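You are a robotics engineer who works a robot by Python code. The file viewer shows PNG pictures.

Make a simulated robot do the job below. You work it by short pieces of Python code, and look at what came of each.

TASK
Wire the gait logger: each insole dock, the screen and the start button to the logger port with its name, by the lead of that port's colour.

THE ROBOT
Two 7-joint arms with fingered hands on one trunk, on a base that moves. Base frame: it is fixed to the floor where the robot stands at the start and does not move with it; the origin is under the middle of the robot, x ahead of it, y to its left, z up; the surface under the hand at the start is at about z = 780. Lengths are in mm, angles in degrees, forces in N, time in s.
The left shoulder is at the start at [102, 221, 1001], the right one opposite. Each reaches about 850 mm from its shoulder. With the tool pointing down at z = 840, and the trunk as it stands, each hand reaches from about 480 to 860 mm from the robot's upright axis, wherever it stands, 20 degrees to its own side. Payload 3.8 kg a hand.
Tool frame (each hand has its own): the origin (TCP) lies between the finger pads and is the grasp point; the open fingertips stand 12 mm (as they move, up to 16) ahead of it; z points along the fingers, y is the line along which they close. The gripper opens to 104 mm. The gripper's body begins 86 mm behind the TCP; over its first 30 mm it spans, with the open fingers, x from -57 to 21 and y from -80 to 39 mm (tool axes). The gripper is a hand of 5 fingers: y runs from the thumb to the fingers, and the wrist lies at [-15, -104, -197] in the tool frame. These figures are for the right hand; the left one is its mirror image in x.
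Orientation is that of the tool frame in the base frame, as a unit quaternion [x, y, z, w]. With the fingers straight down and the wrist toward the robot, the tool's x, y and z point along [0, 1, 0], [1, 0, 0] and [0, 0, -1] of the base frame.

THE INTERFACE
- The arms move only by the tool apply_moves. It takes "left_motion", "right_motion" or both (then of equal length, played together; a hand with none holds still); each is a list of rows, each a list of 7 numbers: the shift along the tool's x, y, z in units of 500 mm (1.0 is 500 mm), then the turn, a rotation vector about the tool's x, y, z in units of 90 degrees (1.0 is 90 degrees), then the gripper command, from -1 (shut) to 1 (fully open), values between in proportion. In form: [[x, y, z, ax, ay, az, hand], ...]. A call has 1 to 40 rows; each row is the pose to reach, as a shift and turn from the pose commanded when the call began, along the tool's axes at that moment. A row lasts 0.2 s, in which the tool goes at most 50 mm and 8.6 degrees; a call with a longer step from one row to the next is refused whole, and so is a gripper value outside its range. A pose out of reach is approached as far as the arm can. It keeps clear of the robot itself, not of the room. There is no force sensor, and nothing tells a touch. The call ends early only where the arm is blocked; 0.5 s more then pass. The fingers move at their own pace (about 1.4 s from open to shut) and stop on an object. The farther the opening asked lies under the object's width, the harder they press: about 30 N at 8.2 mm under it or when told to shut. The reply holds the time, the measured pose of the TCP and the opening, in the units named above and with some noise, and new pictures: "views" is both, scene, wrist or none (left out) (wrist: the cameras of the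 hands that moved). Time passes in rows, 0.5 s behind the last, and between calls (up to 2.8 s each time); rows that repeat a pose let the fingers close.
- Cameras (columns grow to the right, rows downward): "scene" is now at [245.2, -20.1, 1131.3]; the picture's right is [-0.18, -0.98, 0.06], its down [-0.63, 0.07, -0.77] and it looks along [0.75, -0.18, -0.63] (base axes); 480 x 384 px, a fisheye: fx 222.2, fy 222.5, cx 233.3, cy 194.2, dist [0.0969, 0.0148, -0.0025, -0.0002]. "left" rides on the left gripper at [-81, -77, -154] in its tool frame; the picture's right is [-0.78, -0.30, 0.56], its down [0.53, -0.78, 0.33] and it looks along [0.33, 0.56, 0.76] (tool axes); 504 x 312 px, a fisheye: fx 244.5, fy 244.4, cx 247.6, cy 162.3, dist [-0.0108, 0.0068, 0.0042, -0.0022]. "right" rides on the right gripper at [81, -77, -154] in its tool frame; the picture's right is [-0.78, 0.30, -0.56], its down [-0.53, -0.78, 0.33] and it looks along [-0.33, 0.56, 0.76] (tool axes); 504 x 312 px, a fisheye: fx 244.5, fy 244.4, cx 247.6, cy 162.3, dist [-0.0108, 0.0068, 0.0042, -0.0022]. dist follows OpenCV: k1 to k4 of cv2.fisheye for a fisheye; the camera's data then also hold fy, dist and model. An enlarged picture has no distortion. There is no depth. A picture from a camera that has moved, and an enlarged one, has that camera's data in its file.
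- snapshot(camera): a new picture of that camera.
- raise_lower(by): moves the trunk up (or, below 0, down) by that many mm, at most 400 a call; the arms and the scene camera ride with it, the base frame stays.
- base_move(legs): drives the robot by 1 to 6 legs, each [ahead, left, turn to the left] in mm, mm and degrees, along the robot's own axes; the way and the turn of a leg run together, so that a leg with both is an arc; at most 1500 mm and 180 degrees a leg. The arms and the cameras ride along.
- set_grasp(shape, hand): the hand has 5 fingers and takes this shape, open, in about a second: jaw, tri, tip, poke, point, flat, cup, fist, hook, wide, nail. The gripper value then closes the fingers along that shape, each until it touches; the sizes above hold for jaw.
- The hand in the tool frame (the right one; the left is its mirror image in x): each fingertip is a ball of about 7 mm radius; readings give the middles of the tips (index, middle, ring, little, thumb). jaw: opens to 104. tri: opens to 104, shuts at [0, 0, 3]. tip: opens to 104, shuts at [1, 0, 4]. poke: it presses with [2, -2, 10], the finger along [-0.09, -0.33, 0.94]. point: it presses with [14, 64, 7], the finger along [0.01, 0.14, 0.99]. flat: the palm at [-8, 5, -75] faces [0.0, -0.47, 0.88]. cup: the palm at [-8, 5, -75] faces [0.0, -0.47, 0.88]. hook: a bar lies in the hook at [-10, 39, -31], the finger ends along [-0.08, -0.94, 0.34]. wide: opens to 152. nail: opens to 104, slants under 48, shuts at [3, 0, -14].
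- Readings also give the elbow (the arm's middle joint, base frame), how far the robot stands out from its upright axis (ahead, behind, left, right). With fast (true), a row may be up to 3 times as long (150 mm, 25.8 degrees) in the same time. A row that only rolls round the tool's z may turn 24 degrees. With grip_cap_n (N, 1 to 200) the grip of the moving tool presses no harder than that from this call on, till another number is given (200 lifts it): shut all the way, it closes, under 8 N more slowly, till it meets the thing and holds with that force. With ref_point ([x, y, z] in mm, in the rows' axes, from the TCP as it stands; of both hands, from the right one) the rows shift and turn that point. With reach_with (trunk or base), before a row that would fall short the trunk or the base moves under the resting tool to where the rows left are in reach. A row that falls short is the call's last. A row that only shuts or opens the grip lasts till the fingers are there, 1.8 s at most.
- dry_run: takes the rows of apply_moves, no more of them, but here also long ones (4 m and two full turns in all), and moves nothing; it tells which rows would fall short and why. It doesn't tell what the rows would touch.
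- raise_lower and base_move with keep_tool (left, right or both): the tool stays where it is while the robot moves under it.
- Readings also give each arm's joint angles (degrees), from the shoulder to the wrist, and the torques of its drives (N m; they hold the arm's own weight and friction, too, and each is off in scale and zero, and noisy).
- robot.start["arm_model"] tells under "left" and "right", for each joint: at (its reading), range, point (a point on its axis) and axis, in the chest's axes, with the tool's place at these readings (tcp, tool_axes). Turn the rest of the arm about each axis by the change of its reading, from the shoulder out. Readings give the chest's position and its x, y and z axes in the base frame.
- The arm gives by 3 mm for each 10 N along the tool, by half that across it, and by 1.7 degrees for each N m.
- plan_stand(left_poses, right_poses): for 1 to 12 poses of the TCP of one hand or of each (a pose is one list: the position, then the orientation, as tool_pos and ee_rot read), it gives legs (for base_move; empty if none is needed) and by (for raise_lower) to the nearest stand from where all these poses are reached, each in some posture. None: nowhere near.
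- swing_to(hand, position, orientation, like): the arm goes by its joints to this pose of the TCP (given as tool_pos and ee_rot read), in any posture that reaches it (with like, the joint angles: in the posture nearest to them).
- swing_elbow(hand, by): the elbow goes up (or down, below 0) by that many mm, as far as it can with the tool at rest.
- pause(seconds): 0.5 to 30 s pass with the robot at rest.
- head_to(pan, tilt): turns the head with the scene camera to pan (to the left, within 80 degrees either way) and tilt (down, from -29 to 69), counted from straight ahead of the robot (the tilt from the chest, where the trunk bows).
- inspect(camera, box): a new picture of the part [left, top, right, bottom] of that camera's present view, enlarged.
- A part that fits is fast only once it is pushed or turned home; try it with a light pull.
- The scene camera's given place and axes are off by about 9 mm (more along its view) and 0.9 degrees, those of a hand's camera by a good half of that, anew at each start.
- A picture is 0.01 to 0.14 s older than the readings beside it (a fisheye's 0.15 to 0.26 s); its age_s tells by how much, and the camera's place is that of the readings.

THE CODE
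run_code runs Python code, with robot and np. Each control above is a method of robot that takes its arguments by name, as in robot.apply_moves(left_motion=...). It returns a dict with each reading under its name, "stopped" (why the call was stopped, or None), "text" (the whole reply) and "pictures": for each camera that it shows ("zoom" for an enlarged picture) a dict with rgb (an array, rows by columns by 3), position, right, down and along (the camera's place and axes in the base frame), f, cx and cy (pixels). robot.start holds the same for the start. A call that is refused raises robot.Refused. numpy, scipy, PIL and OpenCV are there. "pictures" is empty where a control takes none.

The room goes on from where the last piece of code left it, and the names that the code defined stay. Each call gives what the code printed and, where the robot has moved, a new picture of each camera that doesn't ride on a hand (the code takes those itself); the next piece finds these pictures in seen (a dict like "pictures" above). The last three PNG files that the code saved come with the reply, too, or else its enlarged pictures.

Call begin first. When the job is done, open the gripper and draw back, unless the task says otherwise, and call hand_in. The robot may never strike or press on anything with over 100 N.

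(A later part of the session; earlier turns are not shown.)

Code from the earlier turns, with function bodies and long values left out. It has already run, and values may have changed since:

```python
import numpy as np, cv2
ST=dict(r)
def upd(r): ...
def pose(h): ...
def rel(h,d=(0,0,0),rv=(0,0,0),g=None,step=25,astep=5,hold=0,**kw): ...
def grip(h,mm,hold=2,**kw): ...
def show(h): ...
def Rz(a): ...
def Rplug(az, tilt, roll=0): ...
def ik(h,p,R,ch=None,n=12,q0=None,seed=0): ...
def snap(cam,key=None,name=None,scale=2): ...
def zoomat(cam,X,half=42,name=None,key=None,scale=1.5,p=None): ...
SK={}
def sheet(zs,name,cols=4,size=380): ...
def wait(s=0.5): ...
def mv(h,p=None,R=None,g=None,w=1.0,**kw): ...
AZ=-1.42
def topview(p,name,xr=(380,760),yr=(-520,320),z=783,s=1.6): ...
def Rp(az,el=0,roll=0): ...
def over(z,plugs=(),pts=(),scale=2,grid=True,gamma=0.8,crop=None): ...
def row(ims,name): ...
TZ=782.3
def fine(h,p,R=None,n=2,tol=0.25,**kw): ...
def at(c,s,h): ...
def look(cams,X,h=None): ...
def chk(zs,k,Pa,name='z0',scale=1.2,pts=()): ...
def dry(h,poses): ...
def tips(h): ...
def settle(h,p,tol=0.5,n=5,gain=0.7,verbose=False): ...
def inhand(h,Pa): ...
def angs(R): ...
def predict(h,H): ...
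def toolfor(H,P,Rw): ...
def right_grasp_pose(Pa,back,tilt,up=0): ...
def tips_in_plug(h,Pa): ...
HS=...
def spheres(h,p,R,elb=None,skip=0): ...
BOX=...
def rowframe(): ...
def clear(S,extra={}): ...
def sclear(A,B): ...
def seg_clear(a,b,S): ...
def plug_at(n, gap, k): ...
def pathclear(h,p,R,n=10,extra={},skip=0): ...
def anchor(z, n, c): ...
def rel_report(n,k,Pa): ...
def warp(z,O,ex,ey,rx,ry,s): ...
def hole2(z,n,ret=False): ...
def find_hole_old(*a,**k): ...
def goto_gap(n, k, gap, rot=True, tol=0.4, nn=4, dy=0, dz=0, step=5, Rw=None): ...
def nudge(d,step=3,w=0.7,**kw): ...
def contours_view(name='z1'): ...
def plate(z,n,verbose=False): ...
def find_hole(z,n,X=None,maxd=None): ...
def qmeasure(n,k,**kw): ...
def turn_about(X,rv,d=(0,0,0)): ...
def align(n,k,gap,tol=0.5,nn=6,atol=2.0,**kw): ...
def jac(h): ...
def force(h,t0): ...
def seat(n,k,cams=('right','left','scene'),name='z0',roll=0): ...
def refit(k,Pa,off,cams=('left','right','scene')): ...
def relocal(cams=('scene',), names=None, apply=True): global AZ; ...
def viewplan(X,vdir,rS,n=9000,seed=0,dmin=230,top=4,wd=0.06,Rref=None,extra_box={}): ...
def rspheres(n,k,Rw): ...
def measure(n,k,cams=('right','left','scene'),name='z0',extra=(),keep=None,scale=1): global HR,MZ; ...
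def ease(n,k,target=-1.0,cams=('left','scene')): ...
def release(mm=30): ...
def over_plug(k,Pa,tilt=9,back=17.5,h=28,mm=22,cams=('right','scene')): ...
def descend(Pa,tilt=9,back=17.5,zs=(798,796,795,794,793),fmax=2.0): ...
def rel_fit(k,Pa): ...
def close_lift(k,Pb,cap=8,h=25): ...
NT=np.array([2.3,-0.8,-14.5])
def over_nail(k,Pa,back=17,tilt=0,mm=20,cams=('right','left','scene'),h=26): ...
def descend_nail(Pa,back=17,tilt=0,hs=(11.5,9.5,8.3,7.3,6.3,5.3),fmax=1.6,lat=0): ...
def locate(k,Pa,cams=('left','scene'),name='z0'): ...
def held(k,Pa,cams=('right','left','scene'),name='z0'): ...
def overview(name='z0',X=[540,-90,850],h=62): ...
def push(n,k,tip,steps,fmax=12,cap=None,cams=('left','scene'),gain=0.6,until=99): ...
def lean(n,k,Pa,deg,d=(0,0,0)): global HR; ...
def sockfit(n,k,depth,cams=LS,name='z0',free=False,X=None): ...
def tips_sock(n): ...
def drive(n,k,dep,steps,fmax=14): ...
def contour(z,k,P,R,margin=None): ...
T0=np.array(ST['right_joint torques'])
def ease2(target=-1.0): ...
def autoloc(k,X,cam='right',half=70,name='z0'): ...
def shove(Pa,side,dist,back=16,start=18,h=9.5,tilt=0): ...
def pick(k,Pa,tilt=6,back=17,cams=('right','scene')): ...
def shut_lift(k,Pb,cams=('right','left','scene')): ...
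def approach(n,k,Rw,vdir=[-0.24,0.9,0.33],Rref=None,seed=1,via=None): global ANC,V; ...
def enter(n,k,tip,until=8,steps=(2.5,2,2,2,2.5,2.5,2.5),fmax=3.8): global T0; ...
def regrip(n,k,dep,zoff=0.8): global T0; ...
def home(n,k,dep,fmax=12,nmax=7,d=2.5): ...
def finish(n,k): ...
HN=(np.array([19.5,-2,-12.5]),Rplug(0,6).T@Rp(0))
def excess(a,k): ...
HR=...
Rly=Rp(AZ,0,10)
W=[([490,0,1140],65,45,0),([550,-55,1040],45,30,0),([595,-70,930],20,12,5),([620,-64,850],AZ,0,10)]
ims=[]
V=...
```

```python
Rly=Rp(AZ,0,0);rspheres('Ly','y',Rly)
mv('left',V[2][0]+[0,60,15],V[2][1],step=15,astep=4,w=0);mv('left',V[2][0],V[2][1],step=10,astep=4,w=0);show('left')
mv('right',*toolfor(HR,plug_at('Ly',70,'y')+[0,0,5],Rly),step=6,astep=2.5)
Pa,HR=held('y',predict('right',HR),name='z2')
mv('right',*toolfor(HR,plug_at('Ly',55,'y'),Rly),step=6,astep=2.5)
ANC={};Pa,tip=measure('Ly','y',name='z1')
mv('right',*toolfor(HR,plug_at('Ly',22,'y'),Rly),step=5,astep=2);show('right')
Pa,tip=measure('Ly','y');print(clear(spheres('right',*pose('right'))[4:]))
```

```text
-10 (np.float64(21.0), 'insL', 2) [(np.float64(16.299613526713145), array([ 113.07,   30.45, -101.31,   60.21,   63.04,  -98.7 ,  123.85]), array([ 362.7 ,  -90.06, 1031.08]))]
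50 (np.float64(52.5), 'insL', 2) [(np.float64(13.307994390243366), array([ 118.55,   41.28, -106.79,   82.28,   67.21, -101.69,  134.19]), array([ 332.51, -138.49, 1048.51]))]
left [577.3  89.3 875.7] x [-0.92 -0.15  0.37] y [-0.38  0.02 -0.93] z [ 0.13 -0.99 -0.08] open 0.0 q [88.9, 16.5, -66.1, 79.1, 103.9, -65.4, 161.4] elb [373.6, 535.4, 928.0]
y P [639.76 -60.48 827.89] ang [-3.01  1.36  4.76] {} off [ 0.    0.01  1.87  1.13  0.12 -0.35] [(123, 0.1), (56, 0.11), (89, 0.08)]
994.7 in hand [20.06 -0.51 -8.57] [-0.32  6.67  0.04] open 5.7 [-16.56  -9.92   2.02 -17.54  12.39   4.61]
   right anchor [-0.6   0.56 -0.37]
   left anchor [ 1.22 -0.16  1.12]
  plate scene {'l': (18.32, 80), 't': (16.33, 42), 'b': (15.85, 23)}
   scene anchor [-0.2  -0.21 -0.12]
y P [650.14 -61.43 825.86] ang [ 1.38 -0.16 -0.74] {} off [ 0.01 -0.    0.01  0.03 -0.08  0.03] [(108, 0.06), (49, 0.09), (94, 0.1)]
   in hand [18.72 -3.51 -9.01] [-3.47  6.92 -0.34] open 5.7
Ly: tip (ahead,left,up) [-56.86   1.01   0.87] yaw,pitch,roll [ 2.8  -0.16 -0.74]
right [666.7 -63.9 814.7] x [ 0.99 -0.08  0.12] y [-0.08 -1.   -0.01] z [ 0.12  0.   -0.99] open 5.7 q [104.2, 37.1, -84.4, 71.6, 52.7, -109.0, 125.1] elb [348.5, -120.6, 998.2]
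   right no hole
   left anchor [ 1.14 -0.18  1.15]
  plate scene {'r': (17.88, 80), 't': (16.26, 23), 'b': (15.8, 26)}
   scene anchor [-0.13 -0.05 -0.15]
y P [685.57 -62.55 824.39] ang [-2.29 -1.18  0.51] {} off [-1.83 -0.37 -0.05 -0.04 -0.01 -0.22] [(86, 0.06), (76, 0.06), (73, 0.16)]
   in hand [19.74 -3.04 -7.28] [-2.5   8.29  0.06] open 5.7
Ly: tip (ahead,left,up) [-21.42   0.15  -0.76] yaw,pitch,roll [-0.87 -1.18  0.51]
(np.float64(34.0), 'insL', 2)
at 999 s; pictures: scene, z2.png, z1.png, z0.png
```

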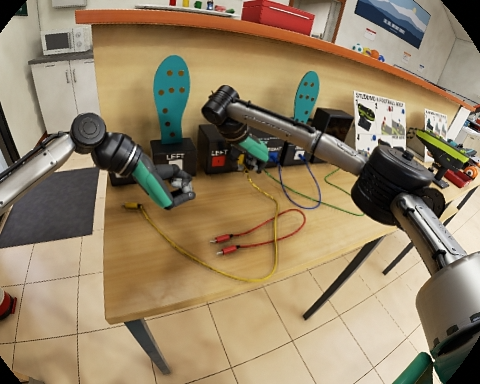

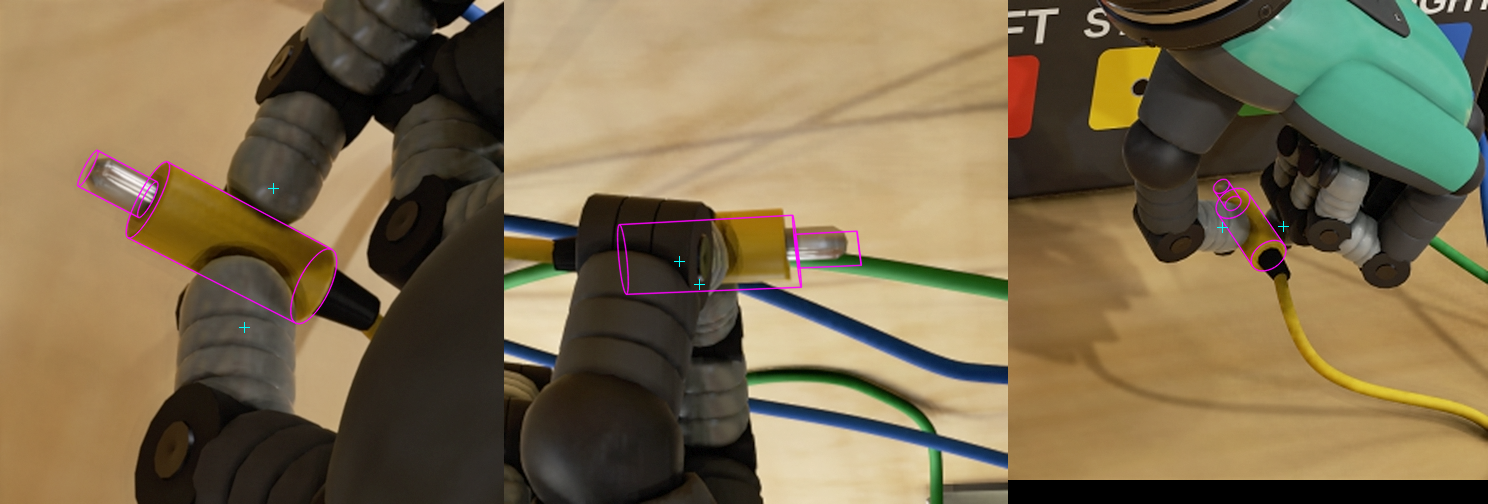

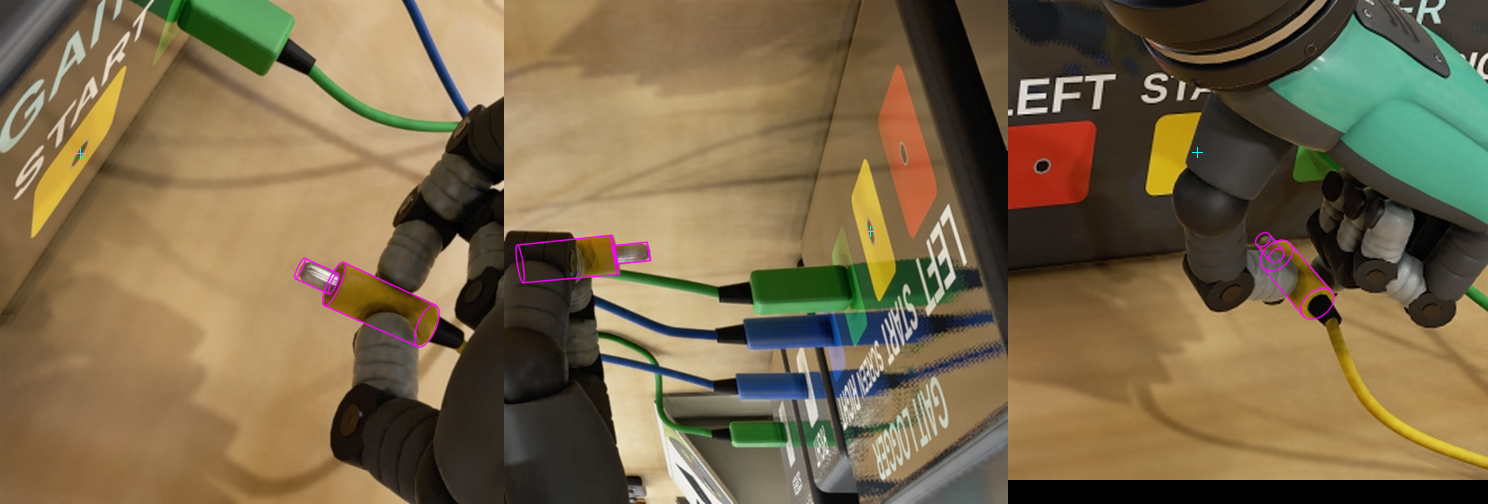

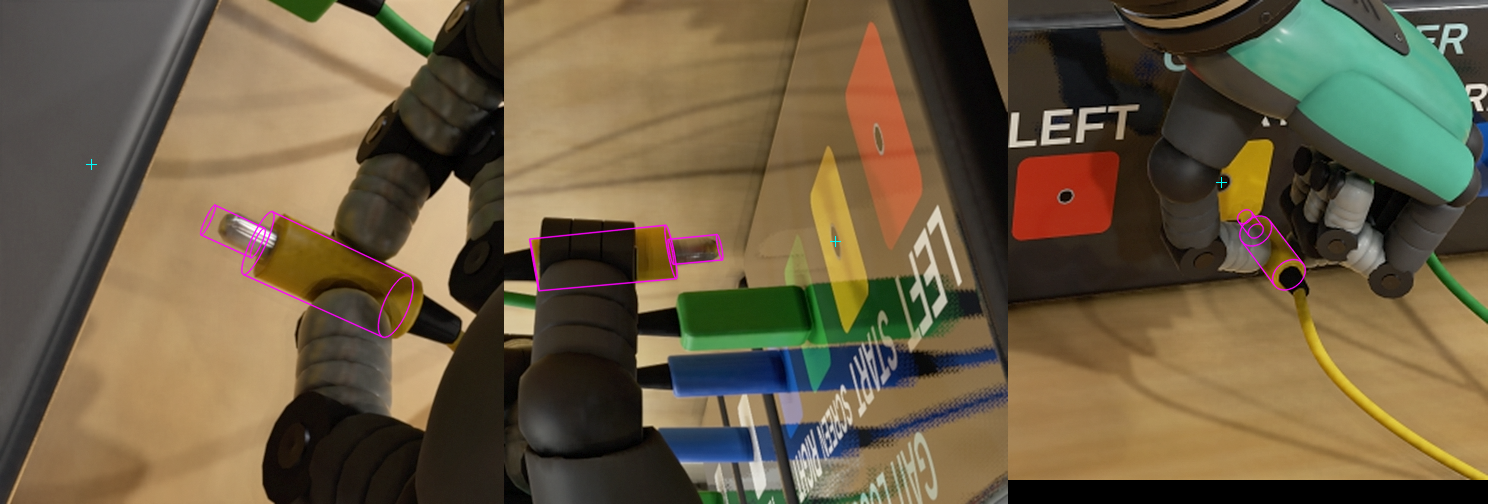

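```python
Pa,tip,F=enter('Ly','y',tip,until=6)
```

```text
nudge [12.42 -0.15  0.76] read [13.32 -0.77 -0.1 ] tq [20.88, 0.93, 8.03, 0.14, -0.9, -0.15, 0.02]
Ly: tip (ahead,left,up) [-8.4   1.24  0.97] yaw,pitch,roll [ 1.26 -0.24 -0.68] | []  [-0.01 -0.02 -0.01 -0.1 ] [(84, 0.06), (57, 0.25)] open 5.7
Ly: tip (ahead,left,up) [-9.41  0.18  0.14] yaw,pitch,roll [ 0.75 -0.5  -0.48] | []  [ 0.01  0.01 -0.    0.03] [(83, 0.05), (64, 0.22)] open 5.7
nudge [ 6.41 -0.13 -0.1 ] read [ 6.    0.05 -0.1 ] tq [21.14, 1.01, 7.94, 0.2, -0.88, -0.17, 0.04]
Ly: tip (ahead,left,up) [-2.79  2.07  0.09] yaw,pitch,roll [ 3.25  0.08 -0.35] | []  [-0.02 -0.05  0.08 -0.12] [(80, 0.12), (46, 0.2)] open 5.6
Ly: tip (ahead,left,up) [-2.7  -0.58 -0.66] yaw,pitch,roll [-3.4  -1.22 -3.25] | []  [0.02 0.03 0.   0.1 ] [(70, 0.06), (44, 0.3)] open 5.6
Ly: tip (ahead,left,up) [-2.22 -0.1   0.47] yaw,pitch,roll [ 2.32  0.97 -2.34] | []  [-0.02 -0.05  0.08 -0.14] [(81, 0.09), (44, 0.18)] open 5.6
Ly: tip (ahead,left,up) [-0.47  1.2   0.85] yaw,pitch,roll [ 3.39  1.16 -2.91] | []  [-0.04 -0.07  0.09 -0.22] [(75, 0.12), (50, 0.19)] open 5.5
    F [-0.09 -0.36  0.19] tips [-17.2  -12.91   3.33 -16.2    8.78   6.16]
Ly: tip (ahead,left,up) [ 0.69  0.09 -0.42] yaw,pitch,roll [ 3.85  0.13 -2.52] | []  [-0.04 -0.07  0.06 -0.23] [(79, 0.08), (55, 0.24)] open 5.5
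    F [ 0.44 -0.49  0.65] tips [-17.27 -12.01   2.95 -16.12   9.69   5.64]
Ly: tip (ahead,left,up) [ 0.11  1.03 -0.07] yaw,pitch,roll [ 4.31 -1.18 -3.54] | []  [-0.14 -0.24  0.16 -0.78] [(78, 0.14), (46, 0.27)] open 5.5
    F [ 2.49 -0.55  0.51] tips [-15.32 -13.94   1.49 -14.     7.69   4.6 ]
Ly: tip (ahead,left,up) [ 0.27 -1.54 -0.74] yaw,pitch,roll [ 2.6  -1.45 -1.52] | []  [-0.01 -0.02 -0.01 -0.09] [(84, 0.06), (53, 0.18)] open 5.5
    F [ 3.19 -1.03  0.64] tips [-13.83 -10.64   1.38 -14.35  11.01   4.34]
Ly: tip (ahead,left,up) [ 1.33 -2.17 -1.47] yaw,pitch,roll [-1.32 -1.79 -4.38] | []  [-0.01 -0.01 -0.01 -0.06] [(61, 0.07), (70, 0.22)] open 5.3
    F [1.37 0.06 0.36] tips [-10.16 -10.82   3.87 -10.27   9.96   6.29]
Ly: tip (ahead,left,up) [2.13 1.21 0.15] yaw,pitch,roll [ 1.94  1.52 -5.83] | []  [ 0.02  0.02 -0.02  0.08] [(75, 0.06), (75, 0.17)] open 5.3
    F [ 2.15 -0.82  0.15] tips [-10.6  -12.37   2.37  -8.85  10.06   6.35]
Ly: tip (ahead,left,up) [3.05 0.59 0.66] yaw,pitch,roll [ 1.59  2.96 -4.88] | []  [ 0.02  0.04 -0.04  0.13] [(81, 0.09), (85, 0.18)] open 5.3
    F [ 3.37 -1.34  0.98] tips [ -7.24 -12.34   2.47  -6.8    8.68   5.79]
at 1019 s; pictures: scene, z0.png
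```

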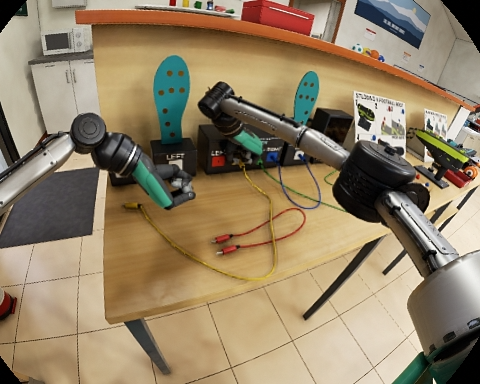

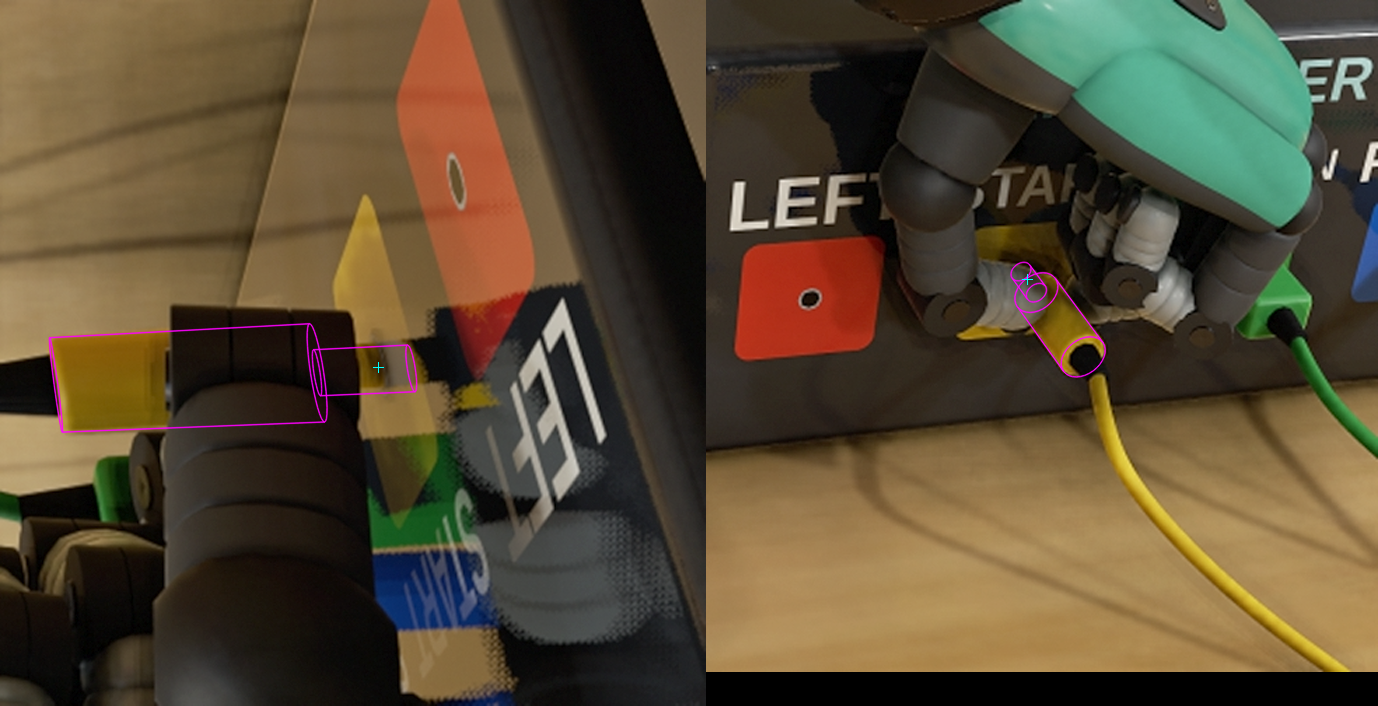

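```python
print(tips_sock('Ly'), force('right',T0))
print((tips('right')-SK['Ly'])@Rz(AZ))
zs=look(['right','left','scene'],SK['Ly']+[-15,-15,0],{'right':45,'left':45,'scene':55})
sheet(zs,'z0',3,620)
```

```text
[[-13.5  -11.96   3.29]
 [-13.73   9.26   4.84]] [ 3.37 -1.34  0.98]
[[-13.5  -11.96   3.29]
 [-31.45  -0.11  44.38]
 [-49.34   2.59  49.66]
 [-60.02   5.72  52.82]
 [-13.73   9.26   4.84]]
at 1019 s; pictures: z0.png
```

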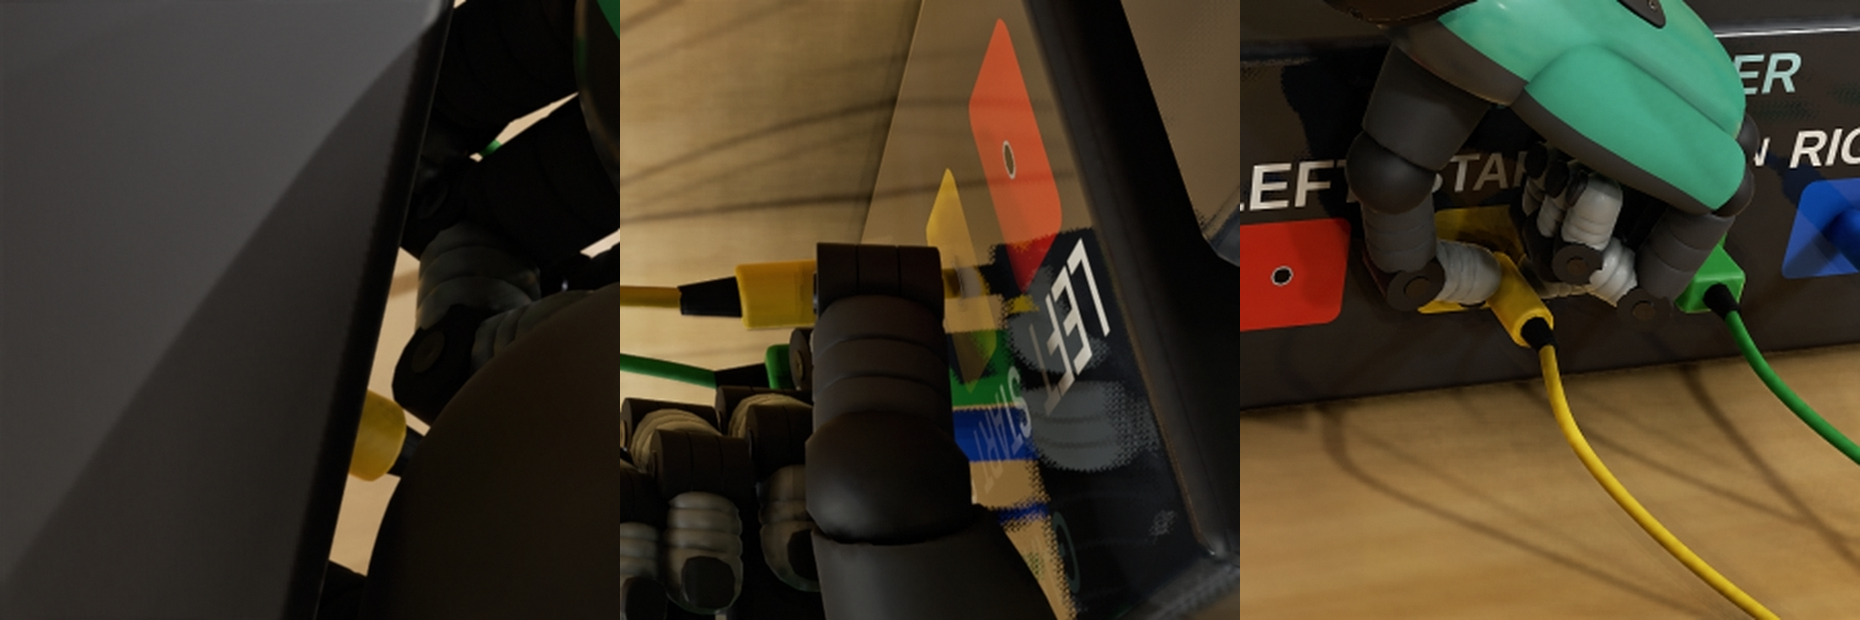

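```python
grip('right',0,hold=3,grip_cap_n=12);wait(0.5)
Pa,dep=sockfit('Ly','y',3.0);print(force('right',T0),tips_sock('Ly').ravel(),ST['right_opening'])
Pa,dep=drive('Ly','y',dep,(1.5,1.5),fmax=7)
```

```text
Ly depth 3.88 of 9.5, yaw 0.2 pitch 2.3 [79, 80] [0.15, 0.15]
[ 3.89 -1.53  0.84] [-12.07 -10.65   3.62 -12.95  10.42   4.67] 4.9
Ly depth 4.86 of 9.5, yaw 0.8 pitch 2.2 [77, 80] [0.15, 0.15]
    F [ 5.19 -1.55  1.72] open 4.6 [-11.08 -10.03   2.92 -12.94  11.48   4.65]
Ly depth 5.39 of 9.5, yaw -0.7 pitch -1.5 [81, 74] [0.15, 0.15]
    F [ 6.06 -2.24  1.41] open 4.3 [-10.61  -9.52   4.06 -10.25  11.26   6.3 ]
at 1023 s; pictures: scene, z0.png
```

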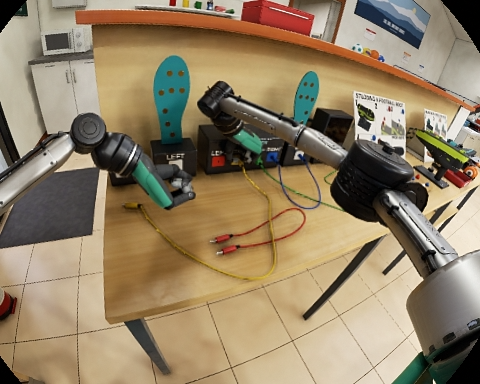

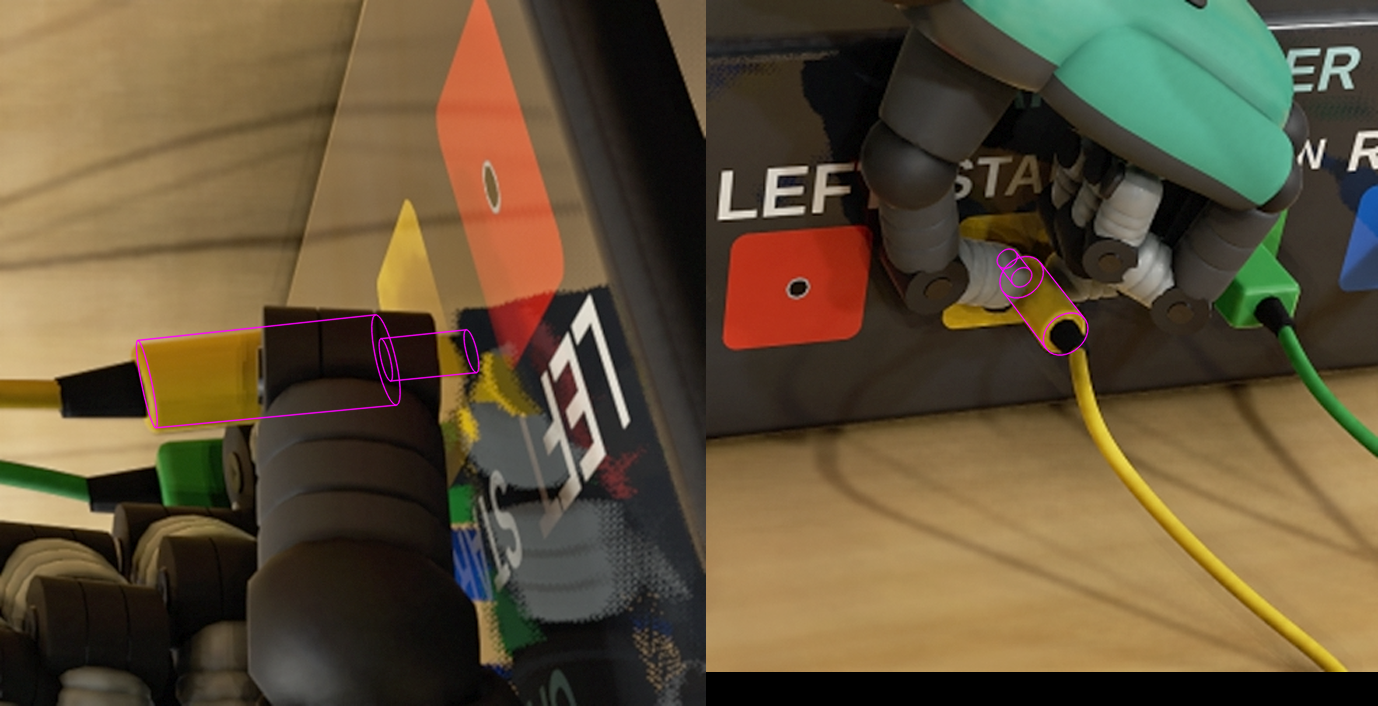

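```python
dep=regrip('Ly','y',dep)
zs=look(['left','scene'],SK['Ly']+[-20,0,0],{'left':40,'scene':50})
sheet(zs,'z0',2,620)
```

```text
nudge [-2.73  0.    0.  ] read [-2.09 -0.45  0.9 ] tq [21.54, 1.42, 7.13, -0.67, -1.47, -0.05, 0.16]
nudge [-26.37   2.64  -2.96] read [-28.05   1.61  -3.3 ] tq [20.71, 0.35, 8.19, 0.18, -0.89, -0.18, 0.0]
nudge [1.16 0.72 0.24] read [-0.   0.1  0. ] tq [20.53, 0.94, 8.32, 0.21, -0.89, -0.2, 0.01]
nudge [1.16 0.65 0.24] read [4.67 1.42 1.2 ] tq [20.48, 0.95, 8.25, 0.24, -0.91, -0.17, 0.04]
Ly depth 5.23 of 9.5, yaw 1.0 pitch 1.0 [125, 59] [0.15, 0.15]
open 0.3 [-38.2   -5.71   1.64 -39.15  10.05   2.81]
at 1035 s; pictures: scene, z1.png, z0.png
```

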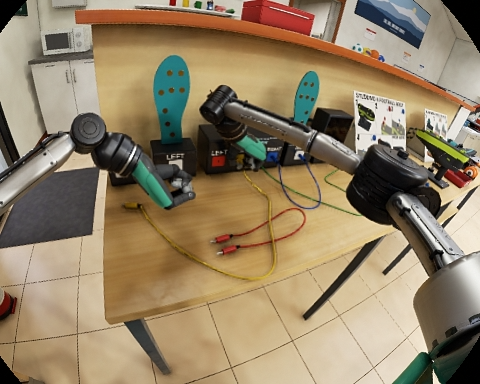

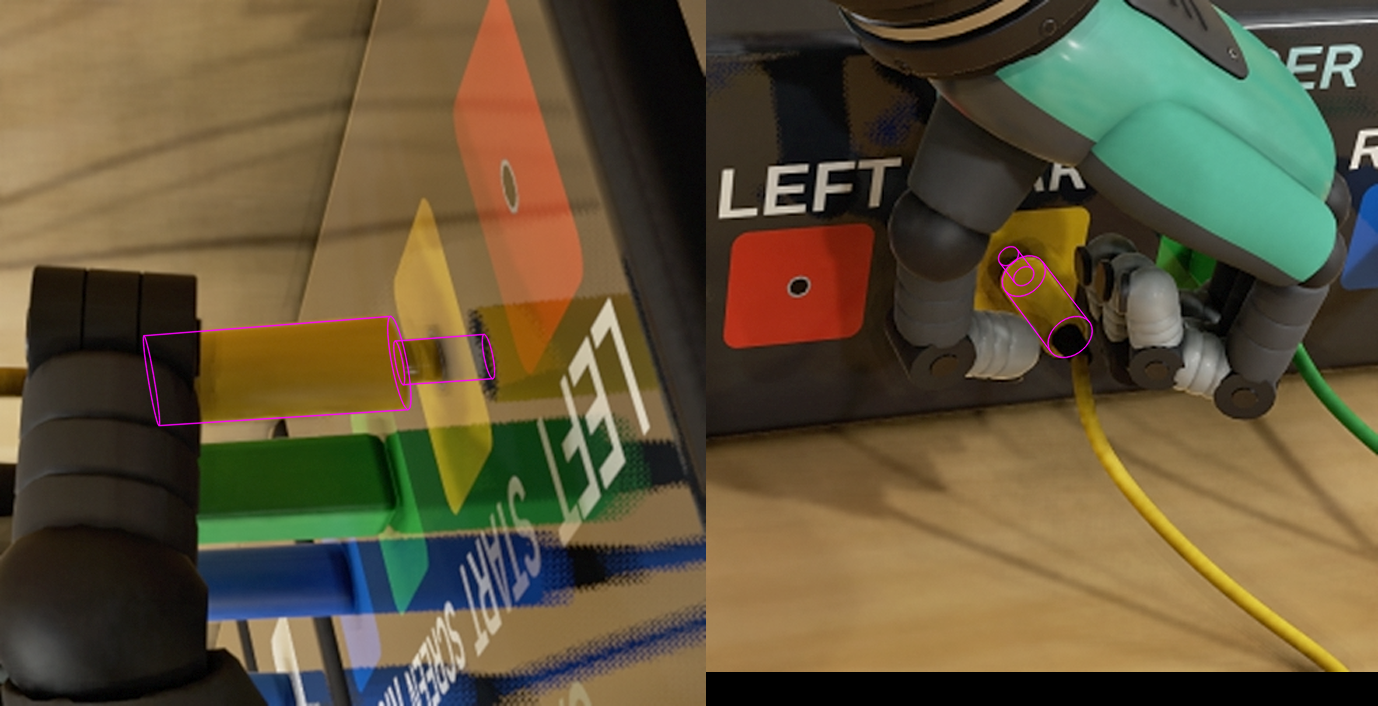

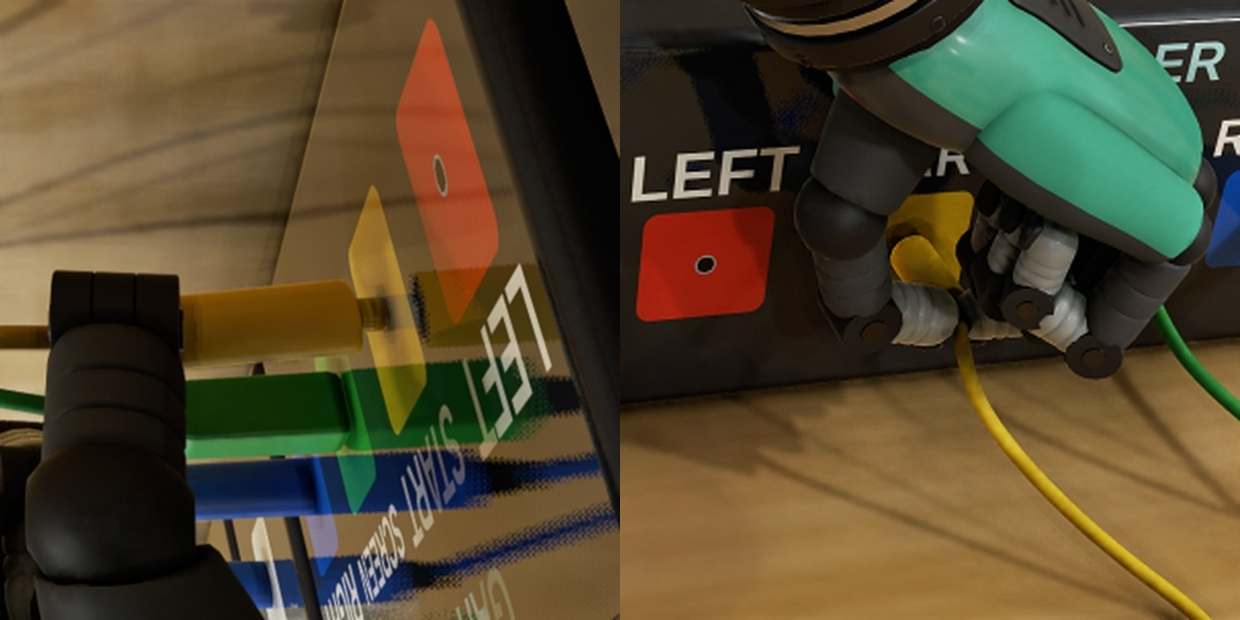

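```python
home('Ly','y',dep)
```

```text
F [4.13 0.03 0.69] open 0.2 [-37.23  -5.96   0.26 -38.15   9.8    1.39]
F [7.43 0.3  1.27] open 0.2 [-36.83  -6.08   0.85 -38.    10.88   3.1 ]
F [5.02 0.69 1.05] open 0.0 [-34.01  -5.61   1.64 -35.18  11.35   3.9 ]
F [9.41 0.92 3.11] open 0.0 [-31.24  -8.42   0.56 -32.41   8.55   2.78]
F [13.25  2.07  3.89] open 0.0 [-30.24  -6.55  -0.   -33.06  10.33   1.98]
at 1043 s; pictures: scene, z0.png
```

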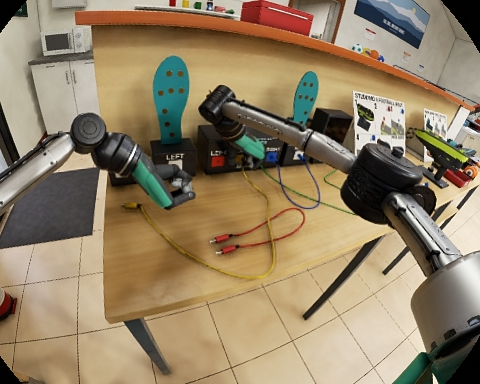

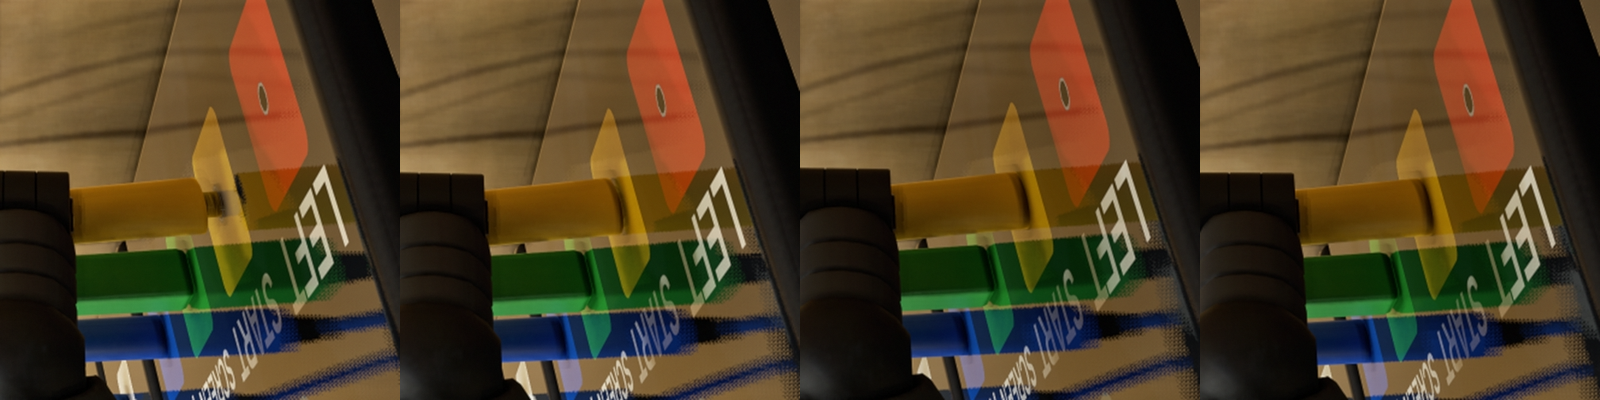

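```python
finish('Ly','y')
```

```text
pull [-2.41  1.97 -0.04]
Ly depth 9.40 of 9.5, yaw -1.8 pitch -0.8 [155, 136, 29] [1.0, 0.15, 0.15]
at 1054 s; pictures: scene, z0.png
```

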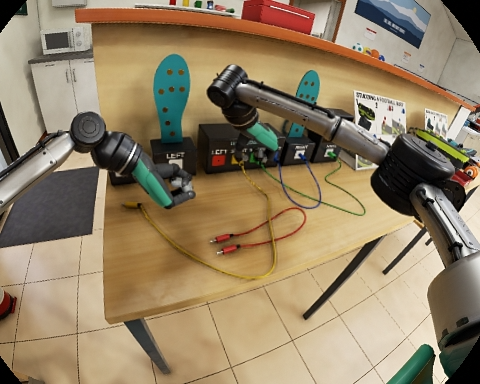

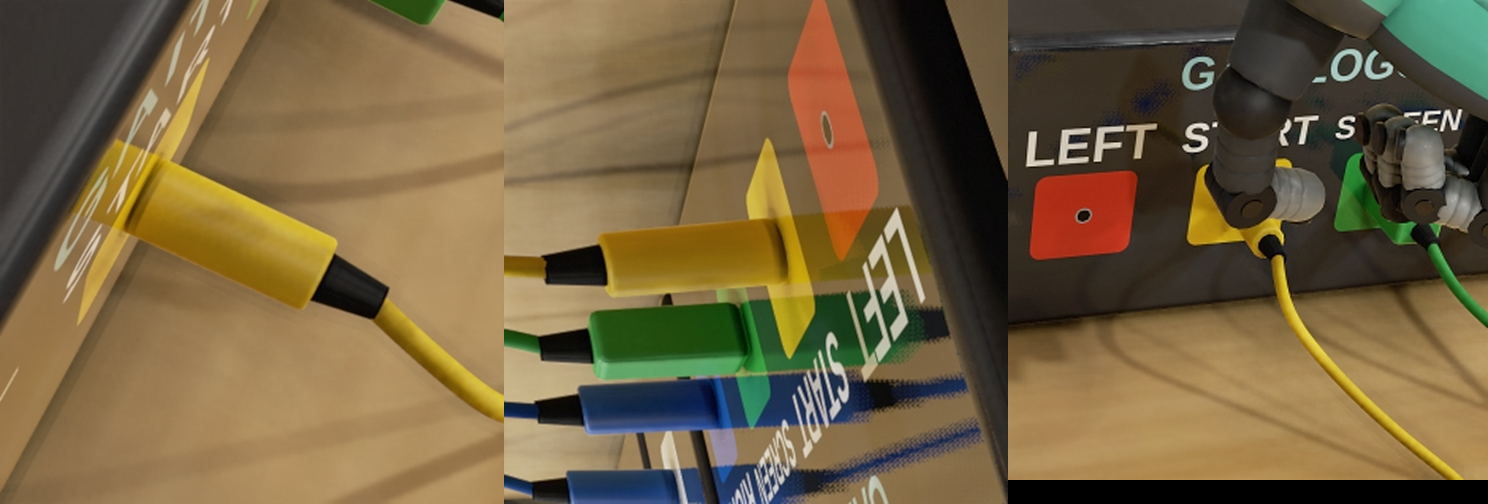

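```python
print(pose('left'),pose('right'),HN,NT,ST['left_joint angles'],ST['right_joint angles'])
```

```text
(array([577.2,  90.3, 876.2]), array([[-0.92, -0.38,  0.13],
       [-0.15,  0.02, -0.99],
       [ 0.37, -0.93, -0.07]])) (array([643.3, -61.8, 855.4]), array([[ 0.99, -0.08,  0.14],
       [-0.08, -1.  ,  0.01],
       [ 0.14, -0.02, -0.99]])) (array([ 19.5,  -2. , -12.5]), array([[ 0.99,  0.  ,  0.1 ],
       [ 0.  , -1.  ,  0.  ],
       [ 0.1 ,  0.  , -0.99]])) [  2.3  -0.8 -14.5] [88.8, 16.5, -66.0, 79.2, 103.9, -65.4, 161.4] [110.5, 41.6, -86.9, 80.3, 57.9, -113.0, 127.8]
at 1054 s; pictures: none, as the robot has not moved
```

```python
def ortho(M):
    U,_,V=np.linalg.svd(M);return U@V
RLs=ortho(np.array([[-.99,-.1,-.04],[.03,.08,-1],[.1,-.99,-.08]]).T);pLs=np.array([573,385,862.])
print(pathclear('left',pLs+[-20,40,30],RLs));dry('left',[(pLs+[-20,40,30],RLs)])
rel('right',[-30,0,50],step=15)
mv('left',pLs+[-20,40,30],RLs,step=25)
print(ST['text'][-900:])
upd(robot.head_to(pan=0,tilt=25));wait(0.7)
topview(snap('scene'),'z0',xr=(380,780),yr=(-250,330),s=2.4)
```

```text
((np.float64(55.6), 'start', 6), 88)
every row is in reach
left fingertips at the last pose, as now bent (base frame): [[552.0, 483.0, 903.0], [538.0, 480.0, 904.0], [521.0, 485.0, 906.0], [509.0, 487.0, 907.0], [571.0, 449.0, 878.0]]
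, -67.3], [-20.0, 18.4, -19.3]]
left_joint angles: [73.8, 68.1, -48.5, 102.2, 118.9, -72.5, 121.2]
left_joint torques: [12.72, 4.65, 8.96, 0.98, 1.01, 0.51, -0.02]
left_elbow: [215.2, 736.6, 954.9]
right_tool_pos: [614.5, -61.1, 906.6]
right_ee_rot: [0.997, -0.04, 0.069, -0.006]
right_opening: 19.5
right_shape: nail
right_fingertips: [[2.9, 17.0, -12.8], [-8.8, -4.9, -46.7], [-24.5, -7.2, -54.9], [-35.8, -8.2, -62.0], [3.3, -17.9, -15.4]]
right_joint angles: [127.2, 44.9, -101.8, 87.4, 71.5, -112.4, 131.6]
right_joint torques: [17.94, -0.88, 8.94, -1.45, -0.73, -0.23, 0.01]
right_elbow: [311.6, -153.0, 1078.9]
trunk travel left (down, up): [-109.0, 348.0]
robot x, y, heading: [-3.6, 255.2, -0.0]
stands out: [634.0, 316.0, 557.0, 479.0]
chest position: [59.8, 252.7, 1024.1]
chest axes: [[0.9508, 0.0013, -0.3099], [-0.0014, 1.0, 0.0], [0.3099, 0.0004, 0.9508]]
head pan, tilt: [-25.0, 22.1]
at 1062 s; pictures: scene, z0.png
```

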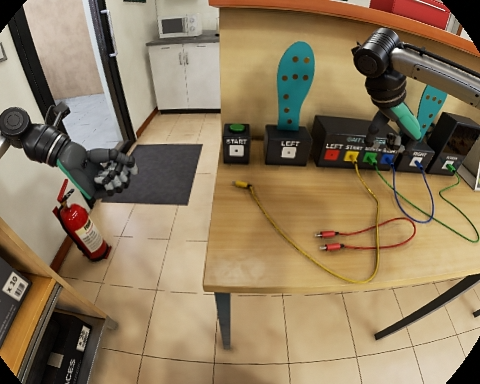

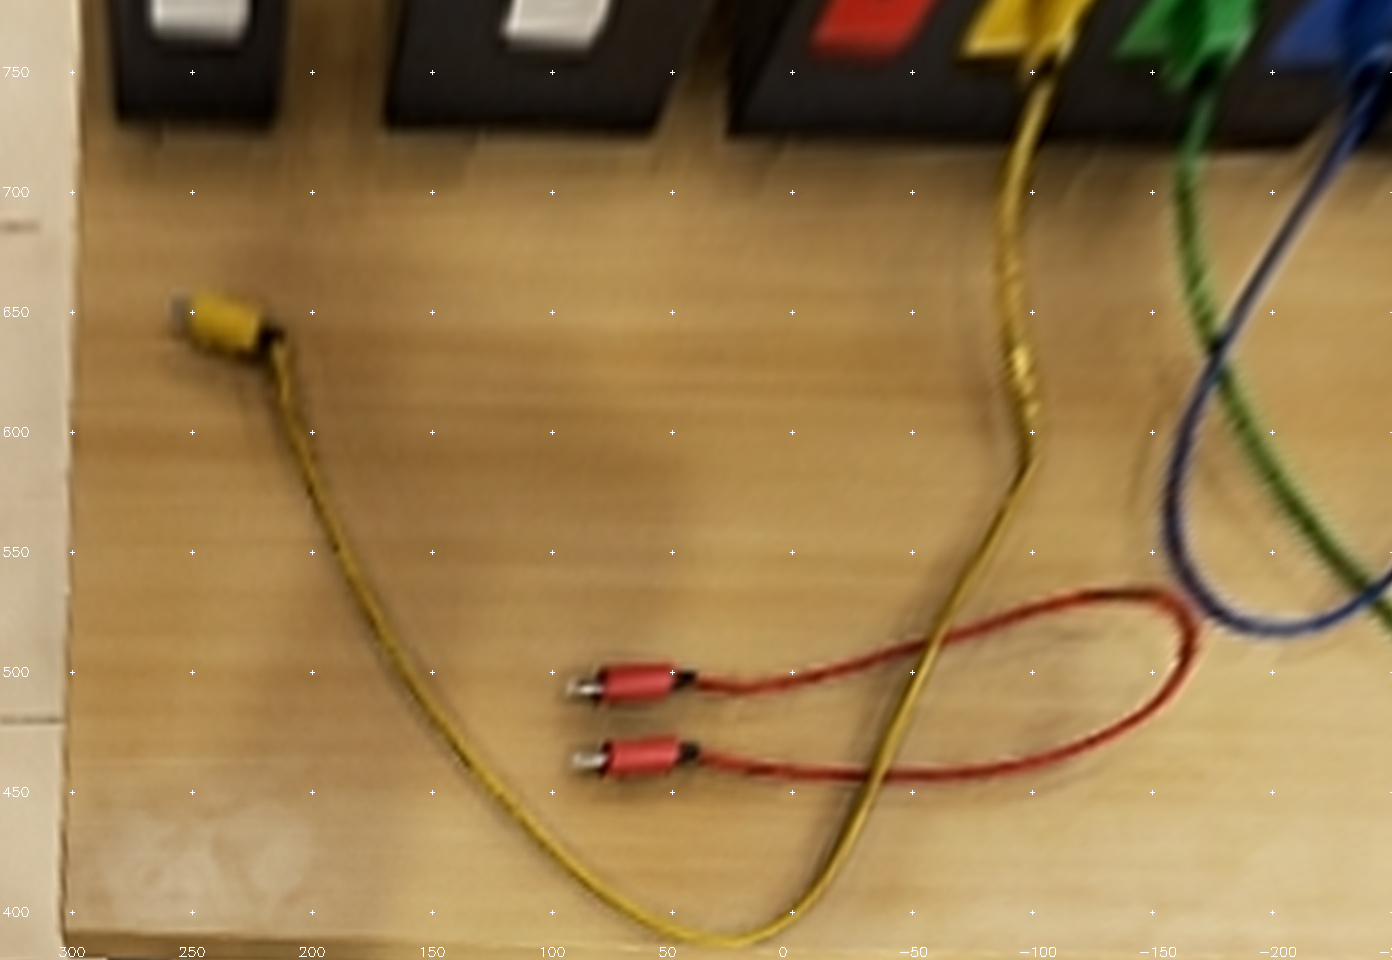

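```python
print(BOX)
P=np.array([647,249,TZ+5.9]);az=77
for tilt in (6,12):
    R=Rplug(az,tilt);tg=P-17*Rp(az)[:,0]
    for h in(0,26,66):
        p=tg+[0,0,h]-R@NT
        o=ik('right',p,R,n=1,q0=ST['right_joint angles'])
        print(tilt,h,clear(spheres('right',p,R)[2:],{}),o)
R=Rplug(az,6);dry('right',[(np.array([560,100,900]),Rplug(35,6)),(tg+[-30,0,90]-R@NT,R),(tg+[0,0,26]-R@NT,R),(tg-R@NT,R)])
```

```text
{'table': (-335, 140, -2000, 300, 700, 782.3), 'wall': (115, 200, -2000, 295, 700, 1150), 'logger': (0, 100, -210, 25, 782, 890), 'dockL': (0, 80, 50, 165, 782, 872), 'dockR': (0, 80, -348, -230, 782, 872), 'start': (0, 75, 205, 282, 782, 885), 'screen': (0, 70, -488, -362, 782, 970), 'insL': (49, 60, 62, 158, 870, 1100), 'insR': (49, 60, -338, -238, 870, 1100), 'card': (-80, 100, -900, -500, 782, 1050)}
6 0 (np.float64(38.3), 'table', 0) [(np.float64(36.50794940398809), array([ 99.22,  25.29, -86.22,  91.02,  46.24, -78.49,  84.23]), array([371.63, -66.03, 971.51]))]
6 26 (np.float64(49.0), 'start', 0) [(np.float64(35.74403461771189), array([103.57,  25.52, -87.4 ,  91.5 ,  50.19, -79.26,  84.19]), array([373.49, -67.08, 991.79]))]
6 66 (np.float64(60.0), 'start', 0) [(np.float64(34.51189479378739), array([109.68,  25.52, -88.45,  91.45,  55.88, -80.49,  83.42]), array([ 374.08,  -67.11, 1020.68]))]
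12 0 (np.float64(35.2), 'table', 0) [(np.float64(39.697890091138575), array([ 94.55,  28.38, -81.41,  93.93,  43.57, -75.3 ,  85.22]), array([362.36, -81.05, 953.11]))]
12 26 (np.float64(50.6), 'start', 0) [(np.float64(38.86546753898895), array([ 99.15,  28.74, -82.89,  94.48,  47.61, -76.13,  85.47]), array([365.47, -82.63, 973.89]))]
12 66 (np.float64(60.3), 'start', 0) [(np.float64(37.56768878376042), array([105.65,  28.88, -84.34,  94.55,  53.48, -77.43,  85.11]), array([ 367.79,  -83.23, 1003.67]))]
every row is in reach
right fingertips at the last pose, as now bent (base frame): [[659.0, 230.0, 786.0], [635.0, 219.0, 818.0], [628.0, 204.0, 824.0], [625.0, 193.0, 830.0], [625.0, 237.0, 788.0]]
at 1062 s; pictures: scene
```

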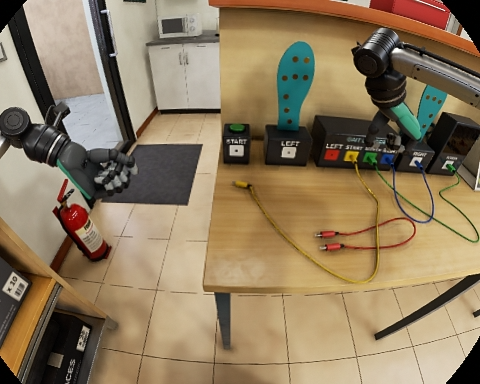

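```python
print(HS)
R=Rplug(77,8);tg=P-17*Rp(77)[:,0]
print(pathclear('right',np.array([560,100,900]),Rplug(35,8)))
mv('right',np.array([560,100,900]),Rplug(35,8),step=25,w=0)
print(pathclear('right',tg+[-20,0,80]-R@NT,R))
mv('right',tg+[-20,0,80]-R@NT,R,step=20)
grip('right',22,grip_cap_n=5);wait(0.7)
L=autoloc('y',P-[0,10,0],half=55)
```

```text
[((0, 0, -5), 20), ((-15, 0, -55), 48), ((-15, -10, -95), 46), ((-15, -50, -125), 44), ((-15, -70, -150), 42), ((-15, -104, -197), 50), ((88, -86, -171), 21), ((45, -88, -167), 14)]
((np.float64(73.9), 'insL', 6), 251)
((np.float64(56.3), 'table', 0), 142)
(array([641.95, 247.24, 788.2 ]), array([74.14,  0.  ,  0.  ])) 363
at 1069 s; pictures: scene, z0.png
```

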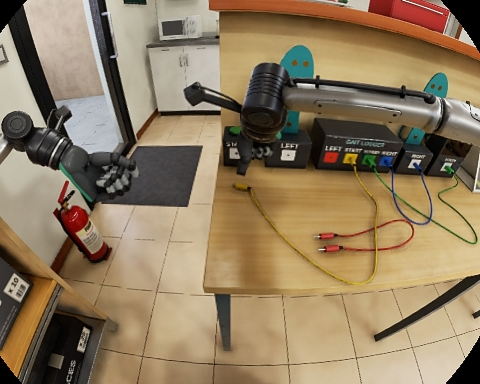

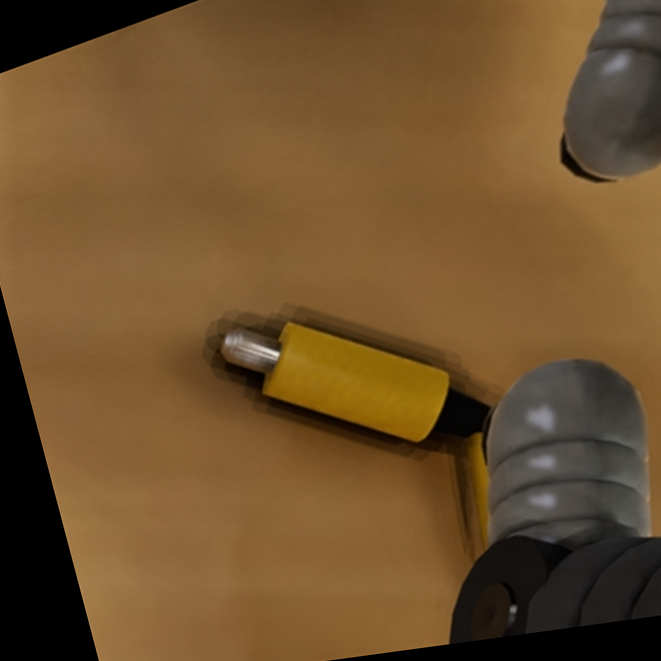

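```python
Pb,t=pick('y',L[0],tilt=8,back=18);print(Pb,t)
```

```text
y P [642.44 249.17 788.13] ang [73.01  0.03  0.07] {} off [ 0.   -0.   -0.36 -1.16] [(118, 0.1), (46, 0.14)]
11 [ 0.63  1.43 -1.22] F [-0.44 -0.15  0.37] tips z [ 8.67 10.3 ]
8.8 [ 0.73 -0.07  0.98] F [-0.06  0.01  0.07] tips z [ 8.7  10.27]
7.6 [-0.57 -0.37 -1.32] F [-0.69 -0.19  0.66] tips z [5.2  6.77]
6.6 [-0.57 -0.37 -0.32] F [-0.15 -0.12 -0.02] tips z [5.2  6.77]
5.6 [-0.27 -0.27  0.18] F [-0.77 -0.07  0.7 ] tips z [4.7  6.27]
4.6 [-0.07  1.33  0.98] F [-0.63 -0.02 -2.86] tips z [5.63 6.07]
y P [642.75 248.5  788.27] ang [72.49 -0.04 -0.1 ] {} off [-0.  0.] [(154, 0.05)]
[-15.75 -18.44  -0.34 -31.72   4.63  29.96 -17.    19.64   0.1 ]
(array([642.75, 248.5 , 788.27]), array([72.49,  0.  ,  0.  ])) [[-15.75 -18.44  -0.34]
 [-17.    19.64   0.1 ]]
at 1083 s; pictures: scene, z0.png
```

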